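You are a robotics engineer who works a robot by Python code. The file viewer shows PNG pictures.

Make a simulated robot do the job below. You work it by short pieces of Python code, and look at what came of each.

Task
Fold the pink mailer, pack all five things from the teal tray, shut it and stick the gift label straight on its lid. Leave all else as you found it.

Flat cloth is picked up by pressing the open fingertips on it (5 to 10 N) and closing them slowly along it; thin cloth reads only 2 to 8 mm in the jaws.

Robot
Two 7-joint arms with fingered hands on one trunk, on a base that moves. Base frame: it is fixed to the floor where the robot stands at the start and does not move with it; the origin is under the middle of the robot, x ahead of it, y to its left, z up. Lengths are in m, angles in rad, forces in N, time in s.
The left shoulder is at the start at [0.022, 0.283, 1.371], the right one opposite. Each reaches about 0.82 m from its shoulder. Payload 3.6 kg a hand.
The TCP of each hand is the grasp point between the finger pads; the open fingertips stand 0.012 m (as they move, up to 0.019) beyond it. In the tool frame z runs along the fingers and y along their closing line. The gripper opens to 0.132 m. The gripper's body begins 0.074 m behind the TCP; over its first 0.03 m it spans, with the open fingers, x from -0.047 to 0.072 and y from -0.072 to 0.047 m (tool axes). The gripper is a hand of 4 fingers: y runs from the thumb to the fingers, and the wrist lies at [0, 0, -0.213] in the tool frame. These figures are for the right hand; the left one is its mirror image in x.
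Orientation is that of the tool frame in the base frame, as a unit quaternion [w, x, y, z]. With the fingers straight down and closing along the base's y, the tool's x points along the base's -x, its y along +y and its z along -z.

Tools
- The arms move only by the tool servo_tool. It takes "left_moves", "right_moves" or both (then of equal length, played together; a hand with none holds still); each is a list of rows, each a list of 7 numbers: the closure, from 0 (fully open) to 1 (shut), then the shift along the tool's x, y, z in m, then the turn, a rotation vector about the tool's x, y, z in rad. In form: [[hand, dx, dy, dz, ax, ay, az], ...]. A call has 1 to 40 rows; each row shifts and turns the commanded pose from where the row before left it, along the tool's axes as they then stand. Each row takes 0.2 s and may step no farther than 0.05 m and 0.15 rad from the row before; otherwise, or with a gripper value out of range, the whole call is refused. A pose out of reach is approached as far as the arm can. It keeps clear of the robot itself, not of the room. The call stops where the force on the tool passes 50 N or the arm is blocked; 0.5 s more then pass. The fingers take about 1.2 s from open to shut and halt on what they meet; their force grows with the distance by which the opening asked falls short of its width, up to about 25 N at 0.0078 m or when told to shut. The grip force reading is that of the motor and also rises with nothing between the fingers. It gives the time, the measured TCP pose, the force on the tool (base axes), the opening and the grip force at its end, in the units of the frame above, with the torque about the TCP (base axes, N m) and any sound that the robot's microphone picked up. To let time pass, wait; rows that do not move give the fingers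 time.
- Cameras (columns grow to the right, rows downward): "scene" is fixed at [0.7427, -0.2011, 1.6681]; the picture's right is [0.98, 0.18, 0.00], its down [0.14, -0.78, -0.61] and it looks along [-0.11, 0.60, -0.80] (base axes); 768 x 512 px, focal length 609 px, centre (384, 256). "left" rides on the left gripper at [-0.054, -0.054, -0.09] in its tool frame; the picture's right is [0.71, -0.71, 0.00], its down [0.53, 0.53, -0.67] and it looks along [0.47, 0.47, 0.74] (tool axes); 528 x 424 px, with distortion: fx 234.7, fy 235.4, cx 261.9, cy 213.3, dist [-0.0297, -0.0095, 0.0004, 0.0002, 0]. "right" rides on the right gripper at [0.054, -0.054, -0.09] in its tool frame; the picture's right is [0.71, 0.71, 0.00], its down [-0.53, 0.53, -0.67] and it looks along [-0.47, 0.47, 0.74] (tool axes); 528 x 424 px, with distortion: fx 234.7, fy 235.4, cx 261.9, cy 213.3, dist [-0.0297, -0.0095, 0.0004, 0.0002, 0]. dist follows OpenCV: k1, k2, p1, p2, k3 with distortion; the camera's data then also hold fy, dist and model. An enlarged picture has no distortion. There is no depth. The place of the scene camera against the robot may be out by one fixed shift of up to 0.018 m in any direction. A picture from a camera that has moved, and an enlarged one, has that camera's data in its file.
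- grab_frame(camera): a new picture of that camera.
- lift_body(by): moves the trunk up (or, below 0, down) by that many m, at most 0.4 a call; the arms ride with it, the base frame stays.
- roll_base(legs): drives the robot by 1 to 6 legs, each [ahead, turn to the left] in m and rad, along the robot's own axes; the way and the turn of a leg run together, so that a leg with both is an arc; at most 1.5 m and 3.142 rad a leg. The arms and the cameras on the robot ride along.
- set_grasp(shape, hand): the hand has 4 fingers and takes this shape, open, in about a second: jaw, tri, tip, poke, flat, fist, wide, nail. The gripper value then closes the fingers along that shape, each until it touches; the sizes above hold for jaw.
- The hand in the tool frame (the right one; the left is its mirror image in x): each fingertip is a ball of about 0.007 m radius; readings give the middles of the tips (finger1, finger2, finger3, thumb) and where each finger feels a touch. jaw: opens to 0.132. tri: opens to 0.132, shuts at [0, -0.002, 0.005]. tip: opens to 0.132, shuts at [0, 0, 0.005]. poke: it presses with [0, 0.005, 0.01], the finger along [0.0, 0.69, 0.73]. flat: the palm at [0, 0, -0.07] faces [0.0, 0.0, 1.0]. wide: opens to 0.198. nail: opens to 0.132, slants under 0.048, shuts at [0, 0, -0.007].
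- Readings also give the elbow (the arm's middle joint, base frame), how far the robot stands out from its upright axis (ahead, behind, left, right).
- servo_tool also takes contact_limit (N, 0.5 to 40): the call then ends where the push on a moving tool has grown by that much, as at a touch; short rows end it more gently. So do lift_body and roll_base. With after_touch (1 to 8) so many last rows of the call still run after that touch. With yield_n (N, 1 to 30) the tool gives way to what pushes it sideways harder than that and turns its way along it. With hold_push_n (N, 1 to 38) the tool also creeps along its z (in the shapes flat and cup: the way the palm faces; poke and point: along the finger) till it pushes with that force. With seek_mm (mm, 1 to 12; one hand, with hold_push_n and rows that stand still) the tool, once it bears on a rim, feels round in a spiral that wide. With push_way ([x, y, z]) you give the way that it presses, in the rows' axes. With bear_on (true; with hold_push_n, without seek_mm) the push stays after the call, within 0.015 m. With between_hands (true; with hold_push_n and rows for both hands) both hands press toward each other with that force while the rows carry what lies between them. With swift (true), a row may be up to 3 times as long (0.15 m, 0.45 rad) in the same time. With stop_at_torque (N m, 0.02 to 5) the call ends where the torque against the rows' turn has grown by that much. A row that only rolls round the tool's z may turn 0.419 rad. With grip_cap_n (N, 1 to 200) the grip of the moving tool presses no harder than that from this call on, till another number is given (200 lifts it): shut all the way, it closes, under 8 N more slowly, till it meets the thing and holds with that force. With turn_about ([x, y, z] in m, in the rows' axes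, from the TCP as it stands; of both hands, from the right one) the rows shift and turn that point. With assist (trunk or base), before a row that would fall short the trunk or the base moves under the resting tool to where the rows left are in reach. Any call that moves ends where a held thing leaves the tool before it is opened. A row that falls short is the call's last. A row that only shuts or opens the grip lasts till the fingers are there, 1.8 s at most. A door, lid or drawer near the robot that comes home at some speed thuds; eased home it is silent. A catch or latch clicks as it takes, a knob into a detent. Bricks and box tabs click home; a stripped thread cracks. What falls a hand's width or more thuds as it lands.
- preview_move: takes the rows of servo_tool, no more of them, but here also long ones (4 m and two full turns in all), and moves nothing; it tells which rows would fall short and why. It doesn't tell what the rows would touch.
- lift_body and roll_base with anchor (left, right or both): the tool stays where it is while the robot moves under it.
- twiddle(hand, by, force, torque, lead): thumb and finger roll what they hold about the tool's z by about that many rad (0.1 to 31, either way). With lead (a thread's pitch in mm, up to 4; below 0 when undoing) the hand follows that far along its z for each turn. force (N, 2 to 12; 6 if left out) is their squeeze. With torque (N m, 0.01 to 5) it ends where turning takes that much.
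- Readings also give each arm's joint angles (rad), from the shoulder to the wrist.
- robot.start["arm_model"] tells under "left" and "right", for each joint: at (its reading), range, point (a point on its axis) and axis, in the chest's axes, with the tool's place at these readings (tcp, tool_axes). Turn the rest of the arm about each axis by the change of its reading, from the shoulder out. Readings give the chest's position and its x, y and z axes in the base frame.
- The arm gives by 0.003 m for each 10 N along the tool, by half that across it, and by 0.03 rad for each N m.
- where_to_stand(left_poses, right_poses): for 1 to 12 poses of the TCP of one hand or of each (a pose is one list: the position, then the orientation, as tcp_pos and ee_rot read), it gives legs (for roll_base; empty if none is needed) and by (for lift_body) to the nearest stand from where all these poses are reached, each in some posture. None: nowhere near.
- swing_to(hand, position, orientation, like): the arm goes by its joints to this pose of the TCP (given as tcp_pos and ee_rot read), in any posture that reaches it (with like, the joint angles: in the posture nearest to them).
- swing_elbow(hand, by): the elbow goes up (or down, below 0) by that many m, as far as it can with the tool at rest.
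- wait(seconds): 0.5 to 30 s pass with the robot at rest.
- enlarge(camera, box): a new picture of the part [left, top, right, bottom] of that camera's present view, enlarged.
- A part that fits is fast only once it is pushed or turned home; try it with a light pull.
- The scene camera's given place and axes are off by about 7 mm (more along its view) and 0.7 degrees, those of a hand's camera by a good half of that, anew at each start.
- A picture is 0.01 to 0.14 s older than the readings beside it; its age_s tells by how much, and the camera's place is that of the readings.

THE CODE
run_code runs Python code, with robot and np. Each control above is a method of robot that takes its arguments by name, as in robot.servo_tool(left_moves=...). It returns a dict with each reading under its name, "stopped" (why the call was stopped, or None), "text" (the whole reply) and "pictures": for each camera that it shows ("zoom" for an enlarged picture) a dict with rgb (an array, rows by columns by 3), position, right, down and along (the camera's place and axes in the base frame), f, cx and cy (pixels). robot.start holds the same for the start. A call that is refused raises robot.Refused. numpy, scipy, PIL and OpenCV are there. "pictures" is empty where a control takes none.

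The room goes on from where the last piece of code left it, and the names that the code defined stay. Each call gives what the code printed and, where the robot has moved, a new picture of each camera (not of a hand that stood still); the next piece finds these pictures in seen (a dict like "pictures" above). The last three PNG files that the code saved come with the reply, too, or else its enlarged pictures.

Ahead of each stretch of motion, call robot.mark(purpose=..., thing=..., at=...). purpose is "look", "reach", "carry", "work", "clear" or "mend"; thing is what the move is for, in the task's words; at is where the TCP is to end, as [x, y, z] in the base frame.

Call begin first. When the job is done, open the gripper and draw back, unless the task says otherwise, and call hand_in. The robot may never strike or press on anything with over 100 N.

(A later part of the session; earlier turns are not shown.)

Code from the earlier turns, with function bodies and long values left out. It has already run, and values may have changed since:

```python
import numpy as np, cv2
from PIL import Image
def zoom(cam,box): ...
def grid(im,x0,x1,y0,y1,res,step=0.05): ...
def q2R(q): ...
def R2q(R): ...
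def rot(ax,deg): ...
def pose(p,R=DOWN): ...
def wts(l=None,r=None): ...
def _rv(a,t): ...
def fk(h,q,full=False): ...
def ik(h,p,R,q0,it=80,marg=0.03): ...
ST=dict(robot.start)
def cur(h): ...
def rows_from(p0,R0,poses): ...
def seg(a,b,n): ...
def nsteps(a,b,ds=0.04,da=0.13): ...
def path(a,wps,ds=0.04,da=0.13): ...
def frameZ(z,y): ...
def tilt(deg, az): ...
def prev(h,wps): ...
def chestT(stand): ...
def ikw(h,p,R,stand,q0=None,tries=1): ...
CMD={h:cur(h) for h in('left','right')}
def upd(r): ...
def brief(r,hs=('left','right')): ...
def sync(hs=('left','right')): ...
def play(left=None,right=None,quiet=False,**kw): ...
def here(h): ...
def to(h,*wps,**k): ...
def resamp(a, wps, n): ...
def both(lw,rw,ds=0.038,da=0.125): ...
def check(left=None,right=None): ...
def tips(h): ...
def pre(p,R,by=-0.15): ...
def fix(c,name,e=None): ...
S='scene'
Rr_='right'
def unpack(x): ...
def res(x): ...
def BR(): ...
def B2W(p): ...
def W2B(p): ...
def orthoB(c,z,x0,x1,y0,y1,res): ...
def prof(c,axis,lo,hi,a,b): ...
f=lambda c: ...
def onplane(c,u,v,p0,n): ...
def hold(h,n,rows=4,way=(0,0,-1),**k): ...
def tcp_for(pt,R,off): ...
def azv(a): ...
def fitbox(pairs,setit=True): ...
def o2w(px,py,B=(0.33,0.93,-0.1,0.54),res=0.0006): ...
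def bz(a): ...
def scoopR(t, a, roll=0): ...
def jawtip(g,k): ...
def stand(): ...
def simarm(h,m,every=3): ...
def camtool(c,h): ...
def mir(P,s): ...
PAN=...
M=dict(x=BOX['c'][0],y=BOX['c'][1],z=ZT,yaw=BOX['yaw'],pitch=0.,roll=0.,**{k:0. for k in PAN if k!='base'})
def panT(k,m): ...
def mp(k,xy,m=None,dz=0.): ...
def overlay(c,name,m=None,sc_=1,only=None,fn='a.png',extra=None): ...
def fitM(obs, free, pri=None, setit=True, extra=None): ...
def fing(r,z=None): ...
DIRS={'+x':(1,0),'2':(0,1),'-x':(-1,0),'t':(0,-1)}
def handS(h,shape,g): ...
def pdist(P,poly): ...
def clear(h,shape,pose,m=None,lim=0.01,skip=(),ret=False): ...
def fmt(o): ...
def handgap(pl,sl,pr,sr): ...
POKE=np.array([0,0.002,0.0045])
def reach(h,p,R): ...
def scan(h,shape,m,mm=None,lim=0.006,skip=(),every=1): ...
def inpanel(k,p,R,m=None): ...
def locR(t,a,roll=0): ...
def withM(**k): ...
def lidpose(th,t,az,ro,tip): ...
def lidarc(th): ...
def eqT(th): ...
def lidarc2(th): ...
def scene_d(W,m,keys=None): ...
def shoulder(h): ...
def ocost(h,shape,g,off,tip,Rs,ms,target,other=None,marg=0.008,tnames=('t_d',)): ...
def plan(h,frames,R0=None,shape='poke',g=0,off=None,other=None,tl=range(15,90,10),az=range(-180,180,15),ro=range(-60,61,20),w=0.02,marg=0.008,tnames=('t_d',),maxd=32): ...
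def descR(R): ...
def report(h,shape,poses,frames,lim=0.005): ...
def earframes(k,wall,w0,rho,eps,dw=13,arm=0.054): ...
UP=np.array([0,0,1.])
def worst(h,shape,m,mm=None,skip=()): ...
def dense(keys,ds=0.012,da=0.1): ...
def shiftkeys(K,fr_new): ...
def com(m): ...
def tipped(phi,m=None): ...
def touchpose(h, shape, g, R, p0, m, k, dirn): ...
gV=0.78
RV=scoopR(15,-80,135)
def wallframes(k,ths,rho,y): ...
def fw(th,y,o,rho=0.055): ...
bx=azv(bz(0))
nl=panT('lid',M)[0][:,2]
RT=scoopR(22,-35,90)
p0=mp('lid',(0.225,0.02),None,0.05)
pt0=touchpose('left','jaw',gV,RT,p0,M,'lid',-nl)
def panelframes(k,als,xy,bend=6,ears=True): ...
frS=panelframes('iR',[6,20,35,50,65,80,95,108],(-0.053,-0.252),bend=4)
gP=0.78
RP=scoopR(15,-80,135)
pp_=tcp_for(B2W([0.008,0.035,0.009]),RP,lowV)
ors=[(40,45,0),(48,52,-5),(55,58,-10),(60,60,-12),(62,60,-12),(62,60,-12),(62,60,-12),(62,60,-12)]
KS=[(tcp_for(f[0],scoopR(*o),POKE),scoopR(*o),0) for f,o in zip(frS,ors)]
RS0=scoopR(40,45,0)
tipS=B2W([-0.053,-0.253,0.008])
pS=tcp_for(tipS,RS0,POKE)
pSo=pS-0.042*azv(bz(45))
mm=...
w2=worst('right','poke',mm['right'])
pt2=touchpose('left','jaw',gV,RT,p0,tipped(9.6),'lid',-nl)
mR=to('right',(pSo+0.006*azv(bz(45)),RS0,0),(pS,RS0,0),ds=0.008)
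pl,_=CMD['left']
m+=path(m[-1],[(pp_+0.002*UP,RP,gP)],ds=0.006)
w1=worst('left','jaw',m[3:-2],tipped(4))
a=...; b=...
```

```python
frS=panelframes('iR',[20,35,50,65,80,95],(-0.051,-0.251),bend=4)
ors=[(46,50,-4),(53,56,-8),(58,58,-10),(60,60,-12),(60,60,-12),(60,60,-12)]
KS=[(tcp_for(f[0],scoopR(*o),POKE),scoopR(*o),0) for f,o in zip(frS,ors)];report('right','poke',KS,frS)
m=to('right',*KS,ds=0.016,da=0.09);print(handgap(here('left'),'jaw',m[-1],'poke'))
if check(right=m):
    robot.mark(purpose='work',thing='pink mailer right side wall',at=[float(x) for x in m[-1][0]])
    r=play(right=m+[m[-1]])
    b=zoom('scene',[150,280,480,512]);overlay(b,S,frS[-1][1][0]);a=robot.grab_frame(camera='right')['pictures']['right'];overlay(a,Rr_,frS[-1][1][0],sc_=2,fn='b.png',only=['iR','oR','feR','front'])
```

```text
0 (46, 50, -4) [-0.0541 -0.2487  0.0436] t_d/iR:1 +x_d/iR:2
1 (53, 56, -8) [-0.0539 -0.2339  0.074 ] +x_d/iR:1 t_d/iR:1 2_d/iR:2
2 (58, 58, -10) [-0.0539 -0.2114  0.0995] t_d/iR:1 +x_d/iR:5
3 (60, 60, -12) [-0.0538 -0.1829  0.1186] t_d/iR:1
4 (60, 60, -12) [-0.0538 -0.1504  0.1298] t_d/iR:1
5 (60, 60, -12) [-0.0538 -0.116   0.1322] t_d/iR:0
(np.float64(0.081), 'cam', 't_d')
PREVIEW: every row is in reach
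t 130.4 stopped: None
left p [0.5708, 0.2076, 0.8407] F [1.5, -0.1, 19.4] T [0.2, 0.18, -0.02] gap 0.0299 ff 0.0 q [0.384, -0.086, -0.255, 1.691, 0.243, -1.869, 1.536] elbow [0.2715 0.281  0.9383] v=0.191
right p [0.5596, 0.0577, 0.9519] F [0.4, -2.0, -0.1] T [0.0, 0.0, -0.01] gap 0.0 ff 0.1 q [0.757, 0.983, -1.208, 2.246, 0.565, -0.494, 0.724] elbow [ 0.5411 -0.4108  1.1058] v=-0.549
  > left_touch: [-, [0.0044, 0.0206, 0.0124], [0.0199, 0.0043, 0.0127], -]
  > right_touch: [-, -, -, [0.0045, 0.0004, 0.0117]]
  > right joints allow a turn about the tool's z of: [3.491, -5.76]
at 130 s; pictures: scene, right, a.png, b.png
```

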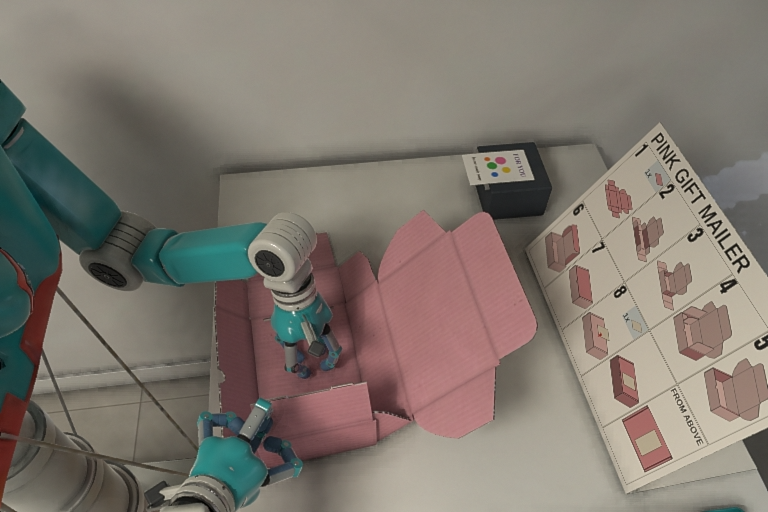

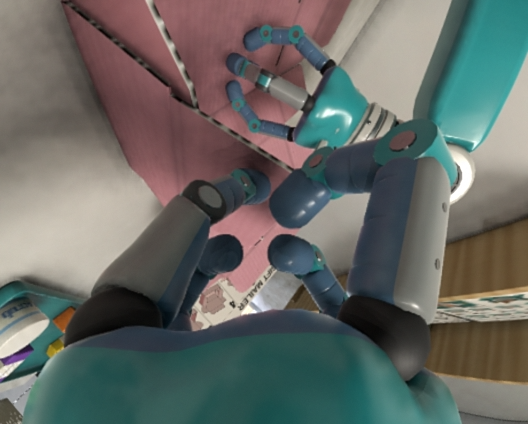

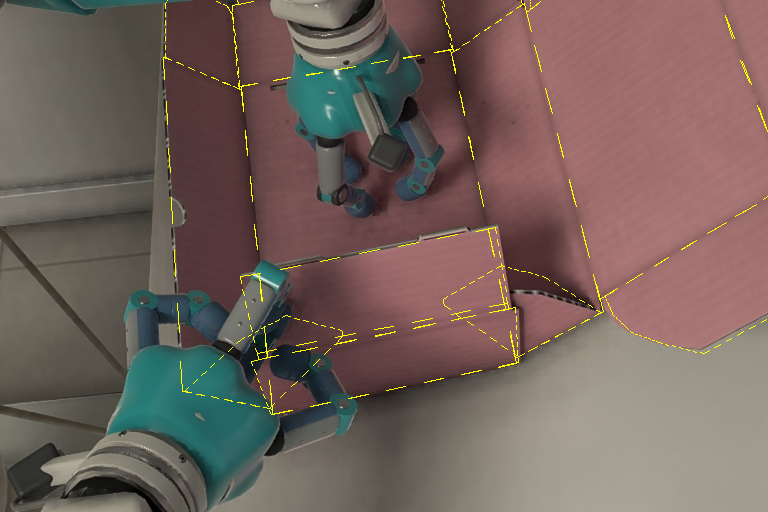

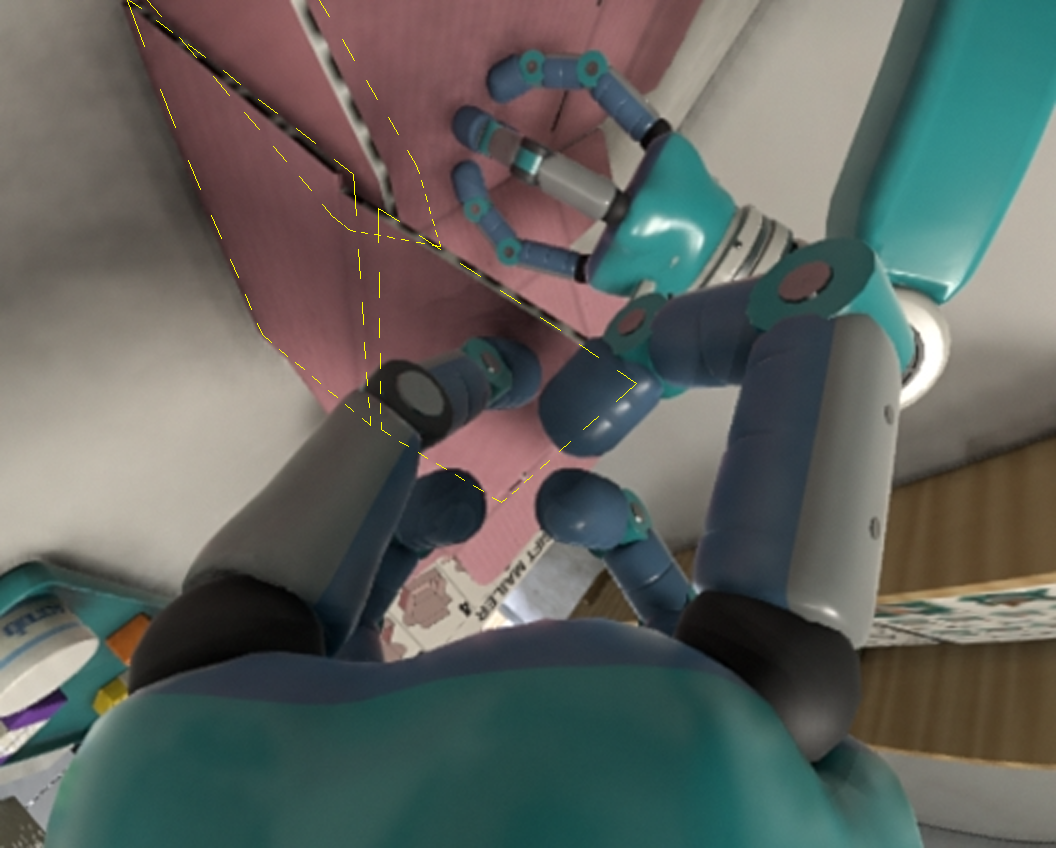

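```python
R_=scoopR(60,60,-12)
def sp(al,bend=4,x=-0.05): return (tcp_for(mp('iR',(x,-0.251),withM(oR=al,bR=bend,iR=bend),-0.011),R_,POKE),R_,0)
for al in(110,114,118): print(al,fmt(clear('left','jaw',here('left'),withM(oR=al,bR=6,iR=6),0.02,skip=['+x_d','2_d','t_d','-x_d','+x_m','2_m'])),handgap(here('left'),'jaw',sp(al),'poke'))
m=to('right',sp(104),sp(112),ds=0.012)
mb=path(m[-1],[sp(100,2),sp(85,0),sp(70,0),sp(55,0,-0.054),sp(42,0,-0.058)],ds=0.025)
if check(right=m+mb):
    robot.mark(purpose='work',thing='pink mailer right side wall',at=[float(x) for x in m[-1][0]])
    r=play(right=m+[m[-1]]);b0=zoom('scene',[150,280,480,512]);overlay(b0,S,withM(oR=112,bR=4,iR=4),fn='c.png')
    robot.mark(purpose='clear',thing='pink mailer right side wall',at=[float(x) for x in mb[-1][0]])
    r=play(right=mb)
    b=zoom('scene',[150,280,480,512]);overlay(b,S,withM(oR=52));a=robot.grab_frame(camera='right')['pictures']['right'];overlay(a,Rr_,withM(oR=52),sc_=2,fn='b.png',only=['iR','oR','feR','front'])
```

```text
110 cam/iR:6 (np.float64(0.058), 'cam', 't_d')
114 cam/iR:-2 (np.float64(0.054), 'cam', 't_d')
118 cam/iR:-4 (np.float64(0.049), 'cam', '2_d')
PREVIEW: every row is in reach
t 131.7 stopped: None
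left p [0.5698, 0.2082, 0.8401] F [0.2, 0.8, 17.8] T [0.21, 0.15, 0.0] gap 0.0287 ff 0.0 q [0.382, -0.086, -0.257, 1.695, 0.243, -1.871, 1.538] elbow [0.272  0.2821 0.9396] v=0.192
right p [0.5482, 0.0925, 0.9438] F [0.9, -1.2, 0.0] T [-0.02, -0.03, 0.02] gap 0.0 ff 0.0 q [0.744, 0.838, -1.199, 2.196, 0.503, -0.585, 0.742] elbow [ 0.5438 -0.3782  1.0713] v=-0.519
  > left_touch: [-, [0.0043, 0.0213, 0.0148], [0.0212, 0.0036, 0.0132], -]
  > right_touch: [-, -, -, [0.0036, 0.0014, 0.013]]
  > right joints allow a turn about the tool's z of: [3.491, -5.934]
t 134.9 stopped: None
left p [0.5696, 0.2082, 0.8399] F [0.8, -0.3, 19.0] T [0.14, 0.17, -0.02] gap 0.0291 ff 0.2 q [0.384, -0.086, -0.255, 1.693, 0.243, -1.873, 1.538] elbow [0.2739 0.2807 0.9399] v=0.190
right p [0.5976, -0.0487, 0.9004] F [1.1, -0.5, -0.2] T [0.0, -0.02, -0.02] gap 0.0 ff 0.0 q [0.798, 1.271, -1.47, 2.108, 0.705, -0.017, 0.531] elbow [ 0.519  -0.4696  1.1641] v=-0.599
  > left_touch: [-, [0.0037, 0.0207, 0.0125], [0.0206, 0.0044, 0.0135], -]
  > right joints allow a turn about the tool's z of: [3.316, -5.76]
at 135 s; pictures: scene, right, c.png, a.png, b.png
```

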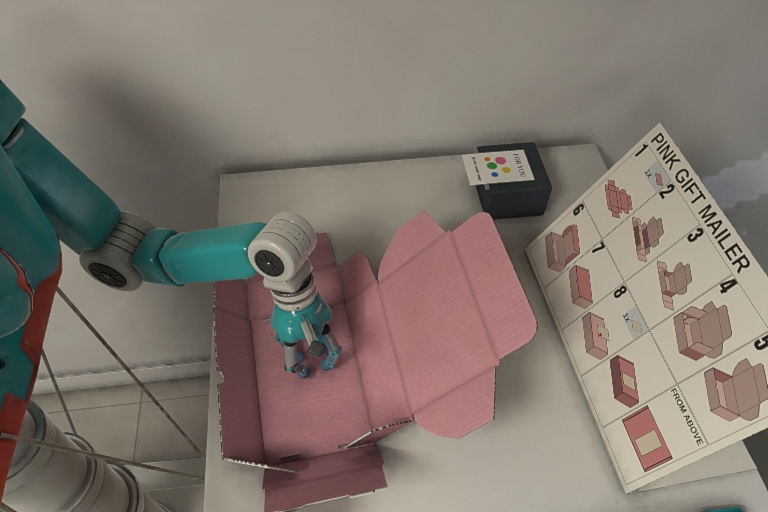

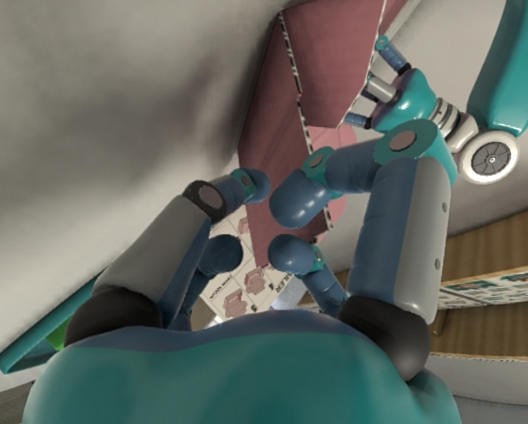

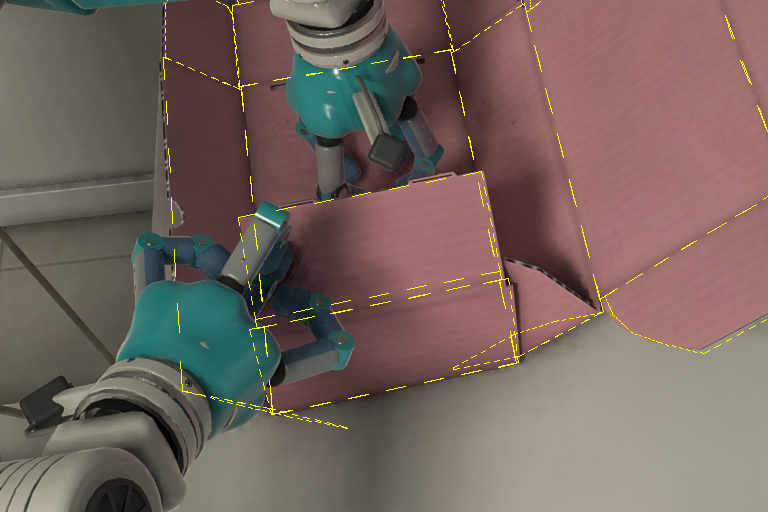

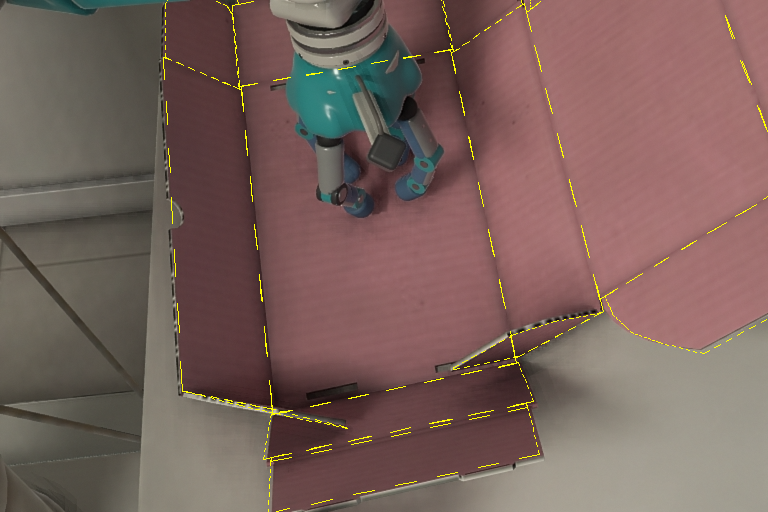

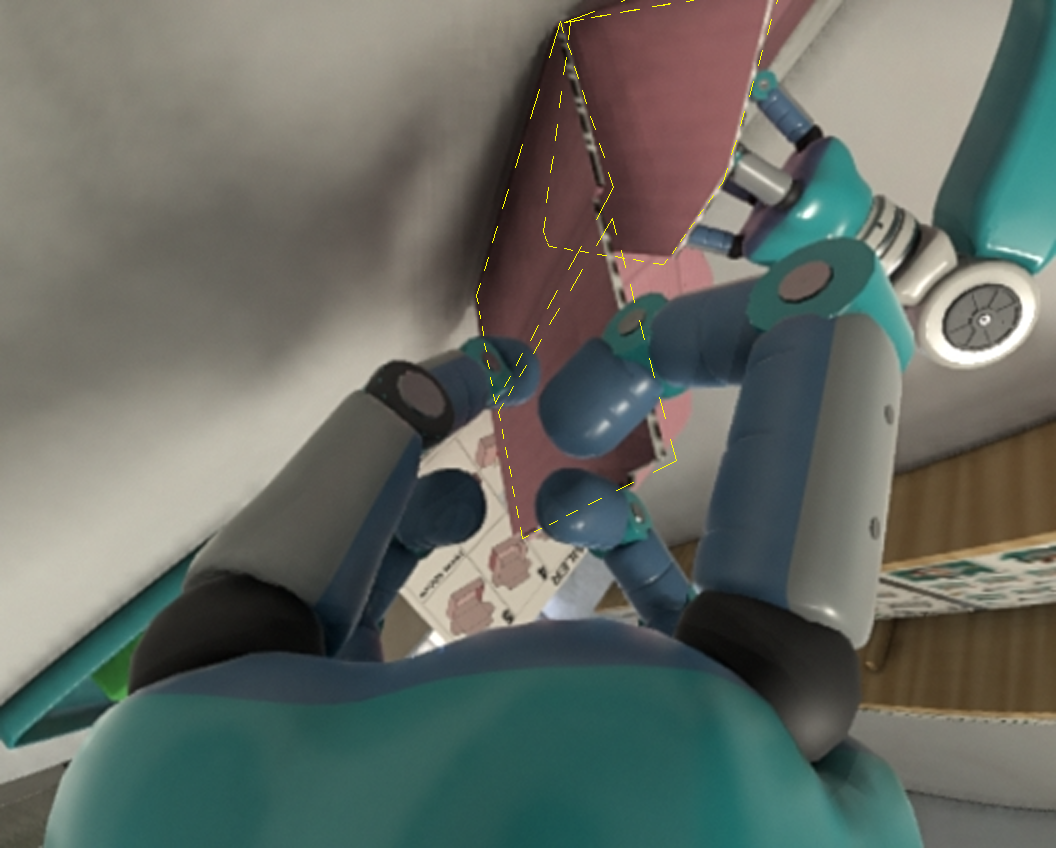

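```python
M.update(oR=49.5,front=51.5)
gQ=0.78;RQ=scoopR(15,75,-45)
lowQ=np.mean(sorted([jawtip(gQ,k) for k in DIRS],key=lambda t:(RQ@t)[2])[:2],0)
pq_=tcp_for(B2W([0.005,-0.03,0.009]),RQ,lowQ)
print(fmt(clear('right','jaw',(pq_,RQ,gQ),None,0.02)),reach('right',pq_,RQ))
oth=('right','jaw',(pq_,RQ,gQ))
frB=earframes('beL','back',41,0.042,[-3,15,35,55,75,95,115,130],arm=0.057)
KB=plan('left',frB,scoopR(45,-60,-50),other=oth,az=range(-135,-14,15),ro=range(-120,121,20),w=0.04,marg=0.007);report('left','poke',KB,frB)
frA=earframes('feL','front',51.5,0.042,[-2,18,38,58,78,98,115],dw=10,arm=0.055)
KA=plan('left',frA,scoopR(45,-50,-50),other=oth,tl=(25,35,45,55),az=range(-165,1,15),ro=range(-100,101,20),w=0.04,marg=0.006);report('left','poke',KA,frA)
simarm('left',dense(KB),5);simarm('left',dense(KA),5)
```

```text
-x_d/base:1 t_d/base:1 -x_d/table:3 t_d/table:3 +x_d/base:9 2_d/base:9 +x_d/table:12 2_d/table:12 -x_m/base:18 t_m/base:18 q[ 1.19  0.27 -1.41  1.37  1.25 -1.1   0.71] e0.0001 elbow z1.114 v-0.324
plan: [((35, -60, -40), 38.6), ((35, -60, -40), 0.0), ((35, -45, -60), 0.0), ((35, -45, -60), 2.6), ((35, -60, -40), 1.5), ((35, -75, -20), 0.0), ((35, -75, -20), 0.0), ((35, -75, -20), 0.0)]
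0 (34, -53, -46) [0.1163 0.1771 0.02  ] t_d/beL:-1 t_m/beL:1 +x_d/beL:4
1 (35, -56, -45) [0.0992 0.1788 0.0378] t_d/beL:1
2 (37, -53, -50) [0.083  0.1739 0.0505] t_d/beL:1
3 (38, -49, -53) [0.0729 0.1626 0.061 ] t_d/beL:1
4 (35, -57, -43) [0.0691 0.1463 0.0695] t_d/beL:1
5 (33, -68, -29) [0.0712 0.127  0.074 ] t_d/beL:1
6 (34, -70, -26) [0.0774 0.1069 0.073 ] t_d/beL:1
7 (34, -71, -25) [0.084  0.0929 0.0681] t_d/beL:1
plan: [((45, -90, -20), 32.4), ((55, -90, -20), 1.0), ((55, -90, -20), 7.1), ((55, -90, -20), 1.1), ((55, -90, -20), 0.0), ((55, -90, -20), 0.0), ((55, -90, -20), 0.0)]
0 (52, -98, -21) [-0.1114  0.1761  0.0261] t_d/feL:-2 t_m/feL:-1 2_d/feL:2
1 (54, -94, -20) [-0.0907  0.1774  0.0408] t_d/feL:1
2 (59, -94, -16) [-0.0753  0.1719  0.0497] t_d/feL:1
3 (58, -92, -17) [-0.0646  0.1603  0.0582] t_d/feL:1
4 (57, -92, -18) [-0.0592  0.144   0.0653] t_d/feL:1
5 (56, -91, -19) [-0.0598  0.125   0.0691] t_d/feL:1
6 (55, -90, -20) [-0.0643  0.1085  0.0689] t_d/feL:1
0 [ 0.49  0.84 -0.65  1.66  1.11 -0.98 -1.05] e0.0000 elbow u0.362 v0.441 z1.042
5 [ 0.42  0.9  -0.62  1.88  1.   -0.98 -0.95] e0.0000 elbow u0.339 v0.459 z1.046
10 [ 0.55  0.82 -0.63  1.81  1.18 -1.16 -0.84] e0.0000 elbow u0.378 v0.434 z1.048
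14 [ 0.61  0.72 -0.67  1.71  1.17 -1.16 -0.84] e0.0002 elbow u0.400 v0.407 z1.040
0 [ 0.02  1.   -0.49  1.97  1.75 -1.02 -1.67] e0.0001 elbow u0.234 v0.490 z1.040
5 [ 0.07  0.96 -0.45  1.9   1.85 -1.02 -1.6 ] e0.0000 elbow u0.247 v0.482 z1.032
10 [ 0.17  0.93 -0.53  1.98  1.68 -0.95 -1.39] e0.0000 elbow u0.274 v0.474 z1.029
12 [ 0.19  0.91 -0.56  2.02  1.6  -0.92 -1.32] e0.0000 elbow u0.279 v0.469 z1.025
at 135 s; pictures: none, as the robot has not moved
```

```python
import inspect
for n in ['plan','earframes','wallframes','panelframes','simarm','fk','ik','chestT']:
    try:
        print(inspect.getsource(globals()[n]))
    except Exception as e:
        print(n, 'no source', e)
print(M)
for k in PAN: print(k,PAN[k][0:3], np.round(np.array(PAN[k][3]),4).tolist())
print(ST)
```

```text
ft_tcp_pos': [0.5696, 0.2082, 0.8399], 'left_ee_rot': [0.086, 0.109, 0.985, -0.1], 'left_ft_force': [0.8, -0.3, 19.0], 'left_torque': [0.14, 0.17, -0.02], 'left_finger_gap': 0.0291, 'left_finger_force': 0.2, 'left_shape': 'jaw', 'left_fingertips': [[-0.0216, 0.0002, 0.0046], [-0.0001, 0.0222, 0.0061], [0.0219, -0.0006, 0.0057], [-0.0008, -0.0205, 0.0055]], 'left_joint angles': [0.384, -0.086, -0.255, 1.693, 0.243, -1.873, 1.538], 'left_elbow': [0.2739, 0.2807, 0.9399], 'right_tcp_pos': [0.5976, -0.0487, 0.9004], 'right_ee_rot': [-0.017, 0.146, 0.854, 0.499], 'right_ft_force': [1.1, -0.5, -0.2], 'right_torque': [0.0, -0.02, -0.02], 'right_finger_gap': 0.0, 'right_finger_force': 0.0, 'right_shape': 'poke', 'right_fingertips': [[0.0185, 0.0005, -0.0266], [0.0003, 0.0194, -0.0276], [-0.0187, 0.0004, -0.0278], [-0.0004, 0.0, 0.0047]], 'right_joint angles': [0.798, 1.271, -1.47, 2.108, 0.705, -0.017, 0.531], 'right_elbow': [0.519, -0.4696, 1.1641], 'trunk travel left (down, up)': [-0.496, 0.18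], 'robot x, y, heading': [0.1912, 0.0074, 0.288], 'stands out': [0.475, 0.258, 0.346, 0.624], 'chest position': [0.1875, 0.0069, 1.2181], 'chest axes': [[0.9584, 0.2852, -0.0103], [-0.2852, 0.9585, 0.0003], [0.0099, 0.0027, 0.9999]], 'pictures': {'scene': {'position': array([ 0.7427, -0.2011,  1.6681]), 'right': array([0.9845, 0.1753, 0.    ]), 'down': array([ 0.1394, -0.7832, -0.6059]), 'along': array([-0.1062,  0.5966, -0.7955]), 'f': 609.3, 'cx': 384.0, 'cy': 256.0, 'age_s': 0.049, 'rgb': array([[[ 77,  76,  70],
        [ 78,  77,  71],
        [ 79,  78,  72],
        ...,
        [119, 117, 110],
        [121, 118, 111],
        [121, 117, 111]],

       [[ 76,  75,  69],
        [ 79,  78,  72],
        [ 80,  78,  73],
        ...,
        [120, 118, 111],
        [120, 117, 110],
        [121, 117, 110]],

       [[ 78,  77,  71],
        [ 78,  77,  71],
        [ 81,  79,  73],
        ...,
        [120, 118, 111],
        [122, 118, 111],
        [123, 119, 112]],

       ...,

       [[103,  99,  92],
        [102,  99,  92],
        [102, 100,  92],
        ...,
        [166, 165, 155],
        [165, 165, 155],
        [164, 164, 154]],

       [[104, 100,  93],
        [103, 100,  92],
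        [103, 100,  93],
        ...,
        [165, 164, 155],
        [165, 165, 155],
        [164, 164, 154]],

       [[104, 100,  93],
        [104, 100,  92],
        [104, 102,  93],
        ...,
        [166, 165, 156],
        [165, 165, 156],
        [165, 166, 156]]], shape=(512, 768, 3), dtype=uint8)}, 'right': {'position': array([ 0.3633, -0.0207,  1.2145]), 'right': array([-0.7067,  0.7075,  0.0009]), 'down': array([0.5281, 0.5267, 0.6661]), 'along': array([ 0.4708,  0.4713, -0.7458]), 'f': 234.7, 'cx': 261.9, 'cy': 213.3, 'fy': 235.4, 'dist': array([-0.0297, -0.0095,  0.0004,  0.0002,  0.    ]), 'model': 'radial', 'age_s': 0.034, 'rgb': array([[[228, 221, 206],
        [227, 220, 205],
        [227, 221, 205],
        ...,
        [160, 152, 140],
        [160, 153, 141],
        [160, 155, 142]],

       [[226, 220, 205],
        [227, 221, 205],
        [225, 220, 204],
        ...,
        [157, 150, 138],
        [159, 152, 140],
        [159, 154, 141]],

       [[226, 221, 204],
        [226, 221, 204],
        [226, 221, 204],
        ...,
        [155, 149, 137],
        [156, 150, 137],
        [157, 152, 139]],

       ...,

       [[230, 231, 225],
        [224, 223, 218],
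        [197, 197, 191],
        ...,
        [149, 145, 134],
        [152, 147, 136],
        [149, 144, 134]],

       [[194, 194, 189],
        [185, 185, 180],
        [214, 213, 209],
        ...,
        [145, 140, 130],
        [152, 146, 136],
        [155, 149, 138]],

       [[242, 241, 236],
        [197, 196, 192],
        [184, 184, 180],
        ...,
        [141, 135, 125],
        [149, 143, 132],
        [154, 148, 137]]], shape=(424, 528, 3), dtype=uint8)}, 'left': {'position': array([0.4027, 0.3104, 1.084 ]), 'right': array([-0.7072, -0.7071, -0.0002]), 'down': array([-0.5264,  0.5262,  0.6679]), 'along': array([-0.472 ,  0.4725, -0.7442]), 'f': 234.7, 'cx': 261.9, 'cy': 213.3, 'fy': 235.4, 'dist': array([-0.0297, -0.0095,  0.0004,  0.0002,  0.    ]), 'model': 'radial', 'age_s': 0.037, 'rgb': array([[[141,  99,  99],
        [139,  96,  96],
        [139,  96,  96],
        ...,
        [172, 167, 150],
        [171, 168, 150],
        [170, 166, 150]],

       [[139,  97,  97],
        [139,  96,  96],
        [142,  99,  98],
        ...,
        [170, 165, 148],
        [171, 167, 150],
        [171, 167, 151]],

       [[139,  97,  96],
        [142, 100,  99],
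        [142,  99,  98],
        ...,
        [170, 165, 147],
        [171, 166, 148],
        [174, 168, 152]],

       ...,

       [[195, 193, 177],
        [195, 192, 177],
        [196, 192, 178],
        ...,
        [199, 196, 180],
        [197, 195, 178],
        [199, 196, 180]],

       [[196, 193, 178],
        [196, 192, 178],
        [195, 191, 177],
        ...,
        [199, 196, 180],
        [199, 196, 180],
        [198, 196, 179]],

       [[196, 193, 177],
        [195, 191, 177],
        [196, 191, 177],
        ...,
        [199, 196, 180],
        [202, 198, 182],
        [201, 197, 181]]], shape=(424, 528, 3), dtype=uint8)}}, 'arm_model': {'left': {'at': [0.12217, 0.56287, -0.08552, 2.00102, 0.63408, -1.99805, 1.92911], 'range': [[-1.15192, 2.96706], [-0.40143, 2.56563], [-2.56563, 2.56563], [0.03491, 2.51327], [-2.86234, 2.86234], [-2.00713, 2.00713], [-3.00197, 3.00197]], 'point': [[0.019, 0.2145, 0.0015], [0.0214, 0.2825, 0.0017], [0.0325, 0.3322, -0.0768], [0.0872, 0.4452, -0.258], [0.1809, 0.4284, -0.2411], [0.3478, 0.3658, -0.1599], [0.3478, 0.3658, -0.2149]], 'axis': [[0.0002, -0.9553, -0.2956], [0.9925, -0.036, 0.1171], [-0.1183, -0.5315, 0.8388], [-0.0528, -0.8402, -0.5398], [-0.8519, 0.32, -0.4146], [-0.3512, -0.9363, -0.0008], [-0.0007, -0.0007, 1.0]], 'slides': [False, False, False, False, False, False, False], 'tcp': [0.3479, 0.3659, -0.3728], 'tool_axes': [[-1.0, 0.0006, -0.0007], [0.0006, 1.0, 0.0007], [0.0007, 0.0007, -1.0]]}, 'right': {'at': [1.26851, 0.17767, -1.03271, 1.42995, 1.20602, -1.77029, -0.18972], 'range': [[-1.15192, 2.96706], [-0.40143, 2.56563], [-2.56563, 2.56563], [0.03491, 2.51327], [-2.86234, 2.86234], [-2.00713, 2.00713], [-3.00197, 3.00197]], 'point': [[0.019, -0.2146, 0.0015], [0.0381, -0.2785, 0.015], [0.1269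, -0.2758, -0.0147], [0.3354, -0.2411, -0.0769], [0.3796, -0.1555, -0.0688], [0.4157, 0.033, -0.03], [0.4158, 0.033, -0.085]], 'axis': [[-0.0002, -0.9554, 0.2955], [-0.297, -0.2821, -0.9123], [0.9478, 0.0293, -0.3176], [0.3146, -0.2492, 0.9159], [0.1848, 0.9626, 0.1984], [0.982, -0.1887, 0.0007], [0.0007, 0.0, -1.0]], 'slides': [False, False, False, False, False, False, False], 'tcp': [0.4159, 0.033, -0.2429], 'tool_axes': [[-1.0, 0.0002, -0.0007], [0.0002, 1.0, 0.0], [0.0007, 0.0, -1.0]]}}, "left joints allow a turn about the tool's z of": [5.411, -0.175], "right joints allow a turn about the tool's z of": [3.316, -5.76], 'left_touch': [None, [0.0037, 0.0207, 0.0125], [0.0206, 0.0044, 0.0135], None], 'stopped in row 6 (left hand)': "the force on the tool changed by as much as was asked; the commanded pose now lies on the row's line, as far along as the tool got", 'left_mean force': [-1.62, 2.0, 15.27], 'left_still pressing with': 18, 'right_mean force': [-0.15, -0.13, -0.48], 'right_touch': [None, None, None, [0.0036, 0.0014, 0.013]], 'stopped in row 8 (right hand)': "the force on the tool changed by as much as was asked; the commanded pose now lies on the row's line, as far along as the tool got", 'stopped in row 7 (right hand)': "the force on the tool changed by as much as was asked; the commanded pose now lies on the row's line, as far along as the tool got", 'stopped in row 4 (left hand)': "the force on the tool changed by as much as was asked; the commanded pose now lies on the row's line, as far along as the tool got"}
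at 135 s; pictures: none, as the robot has not moved
```

```python
cs=robot.grab_frame(camera='scene')['pictures']['scene']
cl=robot.grab_frame(camera='left')['pictures']['left']
cr=robot.grab_frame(camera='right')['pictures']['right']
overlay(cs,'scene',sc_=2,fn='a.png')
Image.fromarray(cv2.resize(cl['rgb'],None,fx=1.5,fy=1.5)).save('b.png')
Image.fromarray(cv2.resize(cr['rgb'],None,fx=1.5,fy=1.5)).save('c.png')
```

```text
at 135 s; pictures: a.png, b.png, c.png
```

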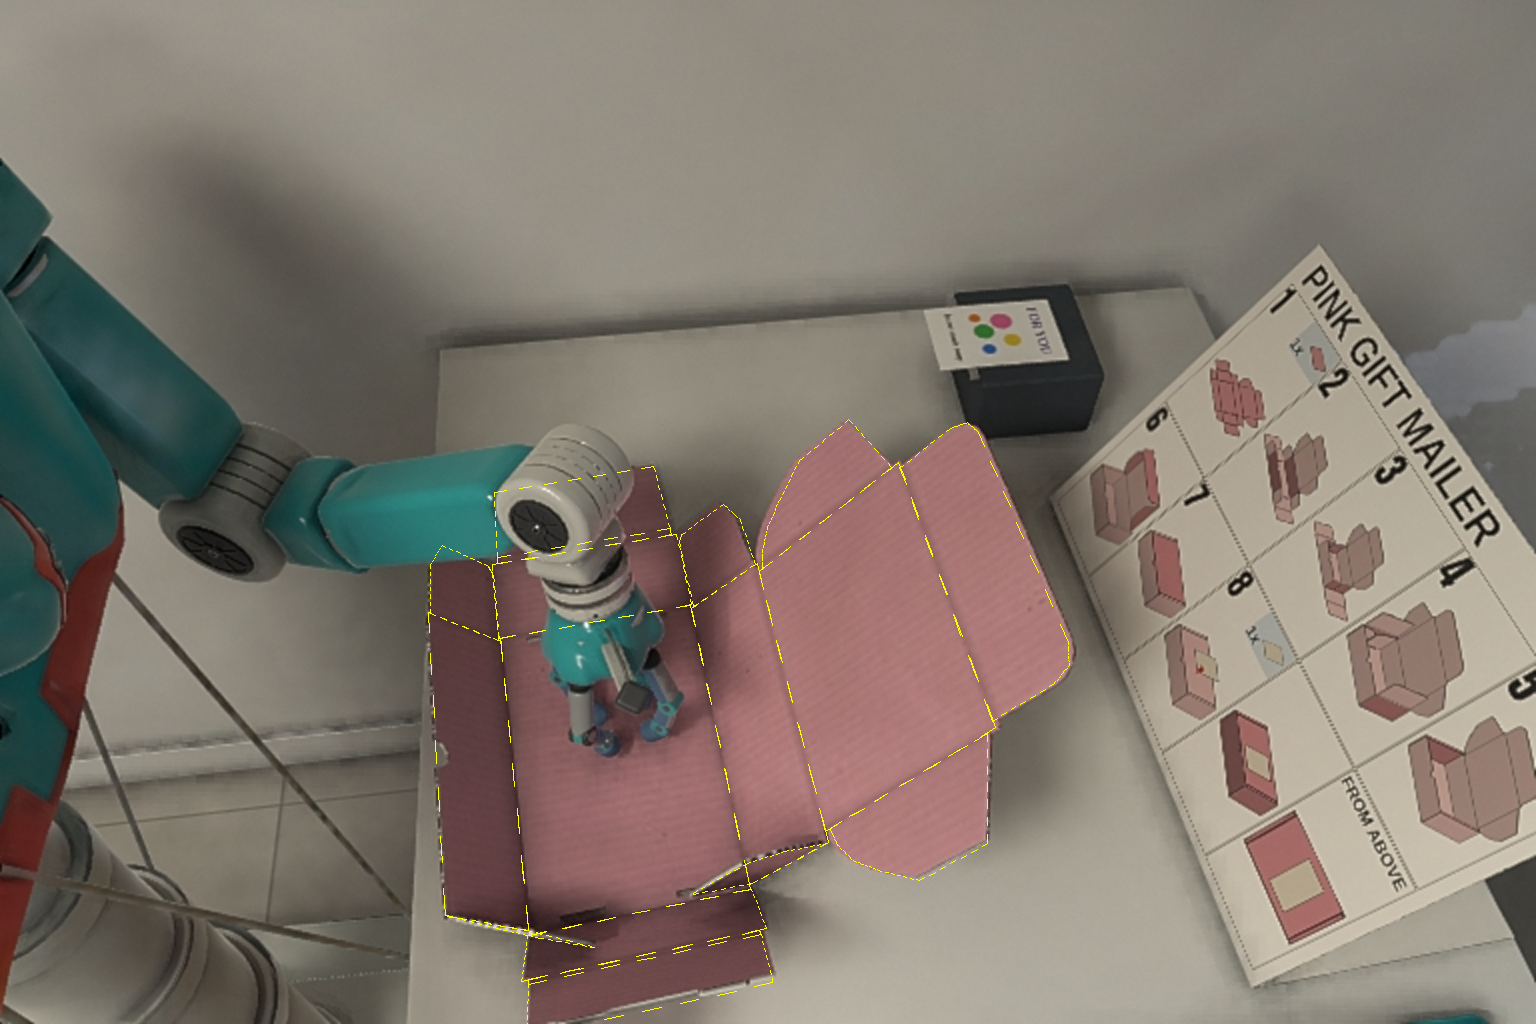

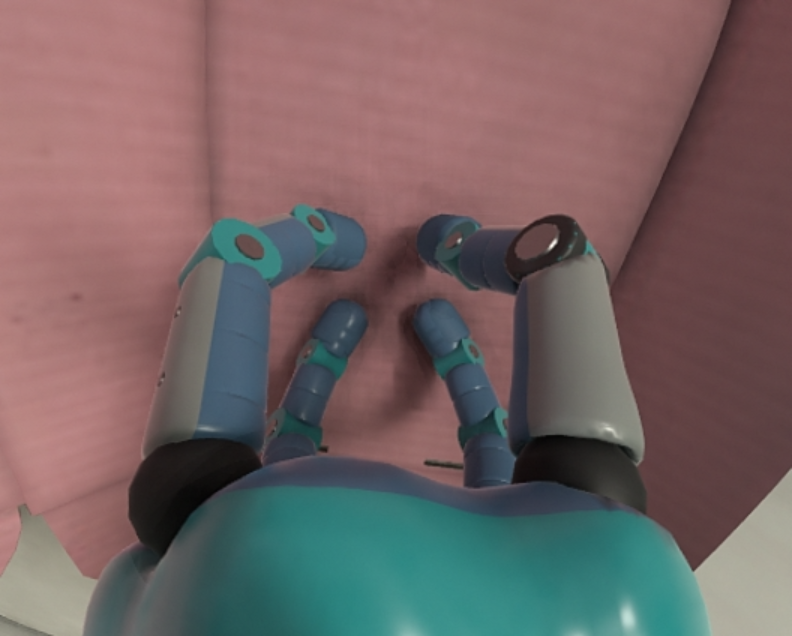

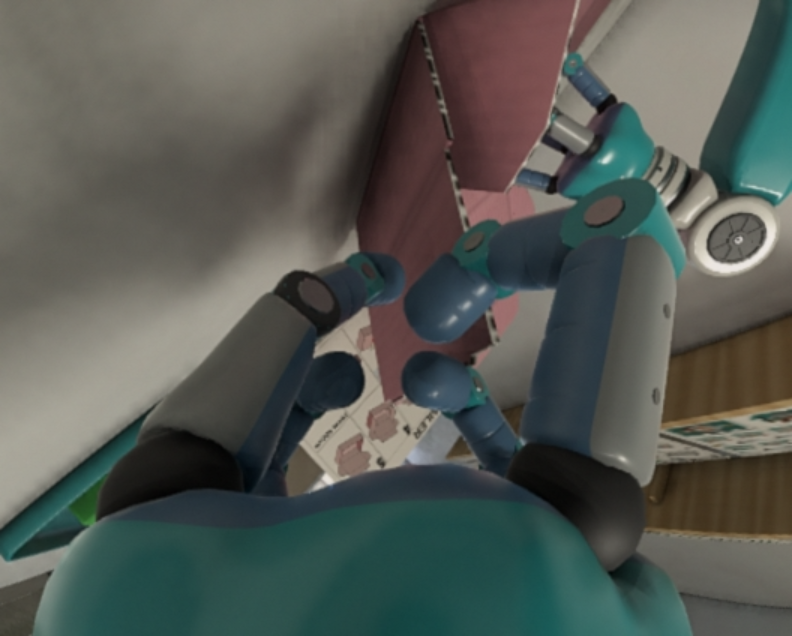

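```python
print(M)
for k in PAN: print(k,PAN[k][0:3], np.round(np.array(PAN[k][3]),4).tolist())
```

```text
{'x': np.float64(0.5683713331743251), 'y': np.float64(0.1845259453232489), 'z': 0.8215, 'yaw': np.float64(22.54444972297253), 'pitch': 0, 'roll': 0, 'front': 51.5, 'back': np.float64(41.01239868304216), 'lid': np.float64(5.34682003960792), 'tuck': 0.0, 'feL': 0.0, 'beL': 0.0, 'flL': 0.0, 'oL': 0, 'bL': 0.0, 'iL': 0.0, 'feR': np.float64(60.2421010309742), 'beR': 75, 'flR': np.float64(5.978831806227944), 'oR': 49.5, 'bR': 0.0, 'iR': 0.0}
base (None, None, None) [[-0.0765, -0.1202], [0.0765, -0.1202], [0.0765, 0.1202], [-0.0765, 0.1202]]
front ('base', (-0.0765, 0, 0), (0, 1, 0)) [[-0.0765, -0.117], [-0.1485, -0.117], [-0.1485, 0.117], [-0.0765, 0.117]]
back ('base', (0.0765, 0, 0), (0, -1, 0)) [[0.0765, -0.117], [0.1487, -0.117], [0.1487, 0.117], [0.0765, 0.117]]
lid ('back', (0.1487, 0, 0), (0, -1, 0)) [[0.1487, -0.109], [0.298, -0.109], [0.298, 0.109], [0.1487, 0.109]]
tuck ('lid', (0.2972, 0, 0), (0, -1, 0)) [[0.2972, -0.104], [0.346, -0.104], [0.359, -0.099], [0.364, -0.086], [0.364, 0.086], [0.359, 0.099], [0.346, 0.104], [0.2972, 0.104]]
feL ('front', (0, 0.117, 0), (1, 0, 0)) [[-0.079, 0.117], [-0.079, 0.184], [-0.083, 0.189], [-0.131, 0.189], [-0.1438, 0.164], [-0.147, 0.117]]
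beL ('back', (0, 0.117, 0), (1, 0, 0)) [[0.079, 0.117], [0.079, 0.184], [0.083, 0.189], [0.131, 0.189], [0.1438, 0.164], [0.147, 0.117]]
flL ('lid', (0, 0.109, 0), (1, 0, 0)) [[0.1529, 0.109], [0.1569, 0.1232], [0.1681, 0.1396], [0.1862, 0.1538], [0.2155, 0.1735], [0.27, 0.1735], [0.291, 0.109]]
oL ('base', (0, 0.1202, 0), (1, 0, 0)) [[-0.0775, 0.1202], [-0.0775, 0.1934], [0.0775, 0.1934], [0.0775, 0.1202]]
bL ('oL', (0, 0.1934, 0), (1, 0, 0)) [[-0.073, 0.1934], [-0.073, 0.2], [0.073, 0.2], [0.073, 0.1934]]
iL ('bL', (0, 0.2, 0), (1, 0, 0)) [[-0.073, 0.2], [-0.07, 0.2707], [0.07, 0.2707], [0.073, 0.2]]
feR ('front', (0, -0.117, 0), (-1, 0, 0)) [[-0.079, -0.117], [-0.079, -0.184], [-0.083, -0.189], [-0.131, -0.189], [-0.1438, -0.164], [-0.147, -0.117]]
beR ('back', (0, -0.117, 0), (-1, 0, 0)) [[0.079, -0.117], [0.079, -0.184], [0.083, -0.189], [0.131, -0.189], [0.1438, -0.164], [0.147, -0.117]]
flR ('lid', (0, -0.109, 0), (-1, 0, 0)) [[0.1529, -0.109], [0.1569, -0.1232], [0.1681, -0.1396], [0.1862, -0.1538], [0.2155, -0.1735], [0.27, -0.1735], [0.291, -0.109]]
oR ('base', (0, -0.1202, 0), (-1, 0, 0)) [[-0.0775, -0.1202], [-0.0775, -0.1934], [0.0775, -0.1934], [0.0775, -0.1202]]
bR ('oR', (0, -0.1934, 0), (-1, 0, 0)) [[-0.073, -0.1934], [-0.073, -0.2], [0.073, -0.2], [0.073, -0.1934]]
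iR ('bR', (0, -0.2, 0), (-1, 0, 0)) [[-0.073, -0.2], [-0.07, -0.2707], [0.07, -0.2707], [0.073, -0.2]]
at 135 s; pictures: none, as the robot has not moved
```

```python
z=robot.enlarge(camera='scene',box=[520,110,768,500])['pictures']['zoom']
im=Image.fromarray(z['rgb']);print(im.size)
z1=robot.enlarge(camera='scene',box=[590,160,720,290])['pictures']['zoom']
z2=robot.enlarge(camera='scene',box=[650,280,768,430])['pictures']['zoom']
im.rotate(60,expand=True,resample=Image.BICUBIC).save('a.png')
Image.fromarray(z1['rgb']).rotate(60,expand=True,resample=Image.BICUBIC).save('b.png')
Image.fromarray(z2['rgb']).rotate(60,expand=True,resample=Image.BICUBIC).save('c.png')
```

```text
(768, 512)
at 135 s; pictures: a.png, b.png, c.png
```

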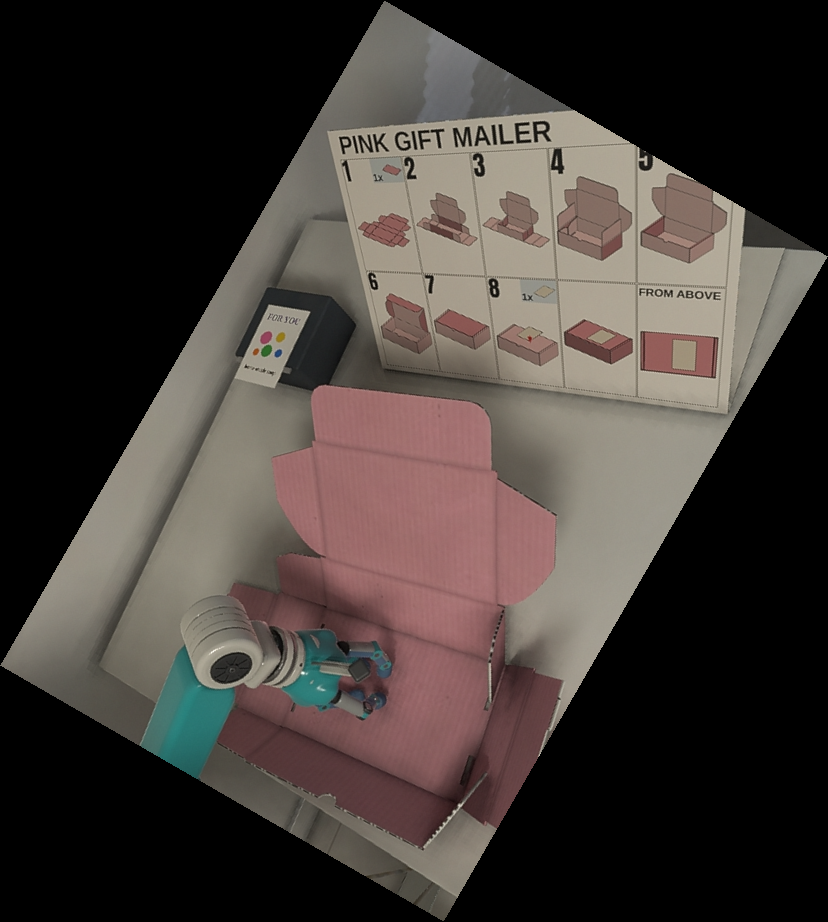

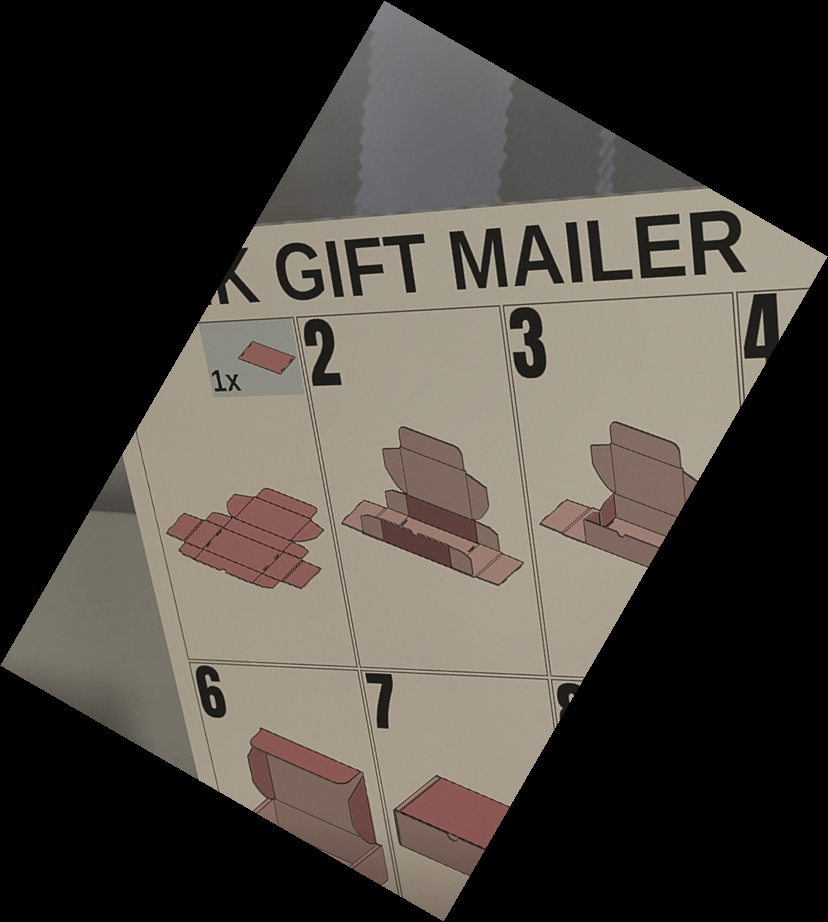

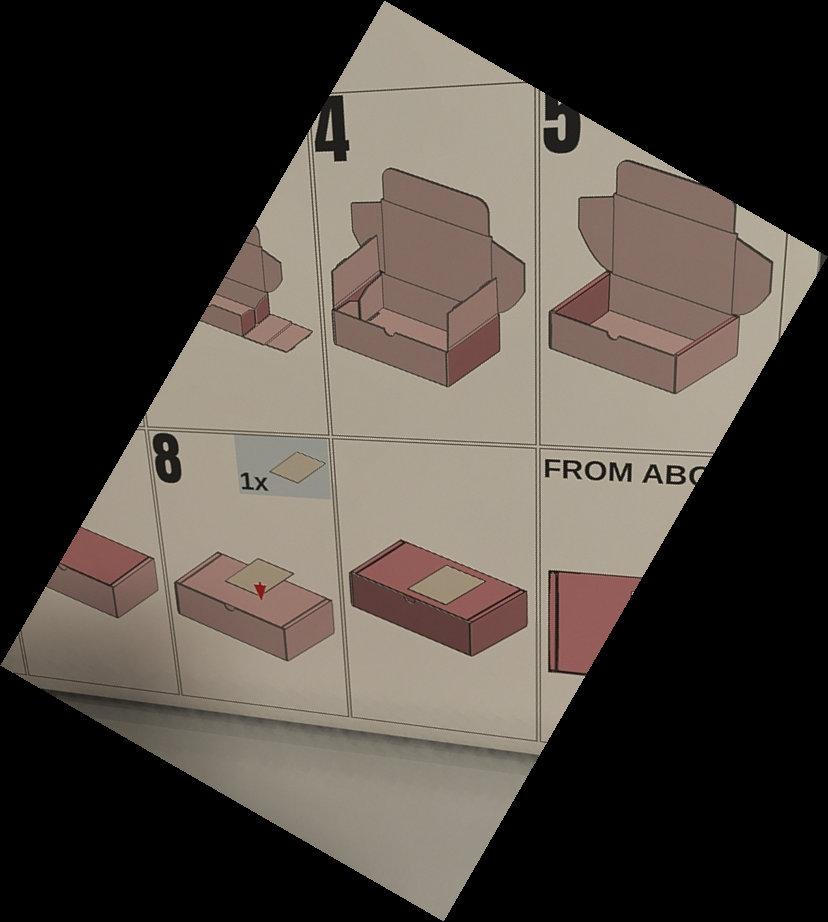

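```python
print([descR(k[1]) for k in KB]);print([descR(k[1]) for k in KA])
print([np.round(W2B(f[0]),3) for f in frB]);print([np.round(W2B(f[0]),3) for f in frA])
print([(f[1][0]['back'],f[1][0]['beL']) for f in frB]);print([(f[1][0]['front'],f[1][0]['feL']) for f in frA])
print(pq_,gQ)
```

```text
[(34, -53, -46), (35, -56, -45), (37, -53, -50), (38, -49, -53), (35, -57, -43), (33, -68, -29), (34, -70, -26), (34, -71, -25)]
[(52, -98, -21), (54, -94, -20), (59, -94, -16), (58, -92, -17), (57, -92, -18), (56, -91, -19), (55, -90, -20)]
[array([0.117, 0.173, 0.017]), array([0.1  , 0.175, 0.035]), array([0.084, 0.17 , 0.048]), array([0.074, 0.159, 0.058]), array([0.07 , 0.142, 0.067]), array([0.072, 0.123, 0.071]), array([0.078, 0.103, 0.07 ]), array([0.084, 0.089, 0.065])]
[array([-0.113,  0.172,  0.025]), array([-0.092,  0.173,  0.04 ]), array([-0.076,  0.167,  0.049]), array([-0.065,  0.155,  0.057]), array([-0.06 ,  0.139,  0.064]), array([-0.06 ,  0.12 ,  0.068]), array([-0.065,  0.104,  0.068])]
[(np.float64(41.0), 0), (np.float64(50.417776806318415), 15), (np.float64(51.64897657575689), 35), (np.float64(48.4564936725636), 55), (np.float64(44.36464758633277), 75), (np.float64(39.86697534428044), 95), (np.float64(35.50596259737091), 115), (np.float64(32.64376107407499), 130)]
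[(np.float64(51.5), 0), (np.float64(60.05950864665638), 18), (np.float64(59.38010753606722), 38), (np.float64(56.799192642332045), 58), (np.float64(53.579116908177596), 78), (np.float64(50.108268990399345), 98), (np.float64(47.27381738259301), 115)]
[0.5827 0.172  0.8393] 0.78
at 135 s; pictures: none, as the robot has not moved
```

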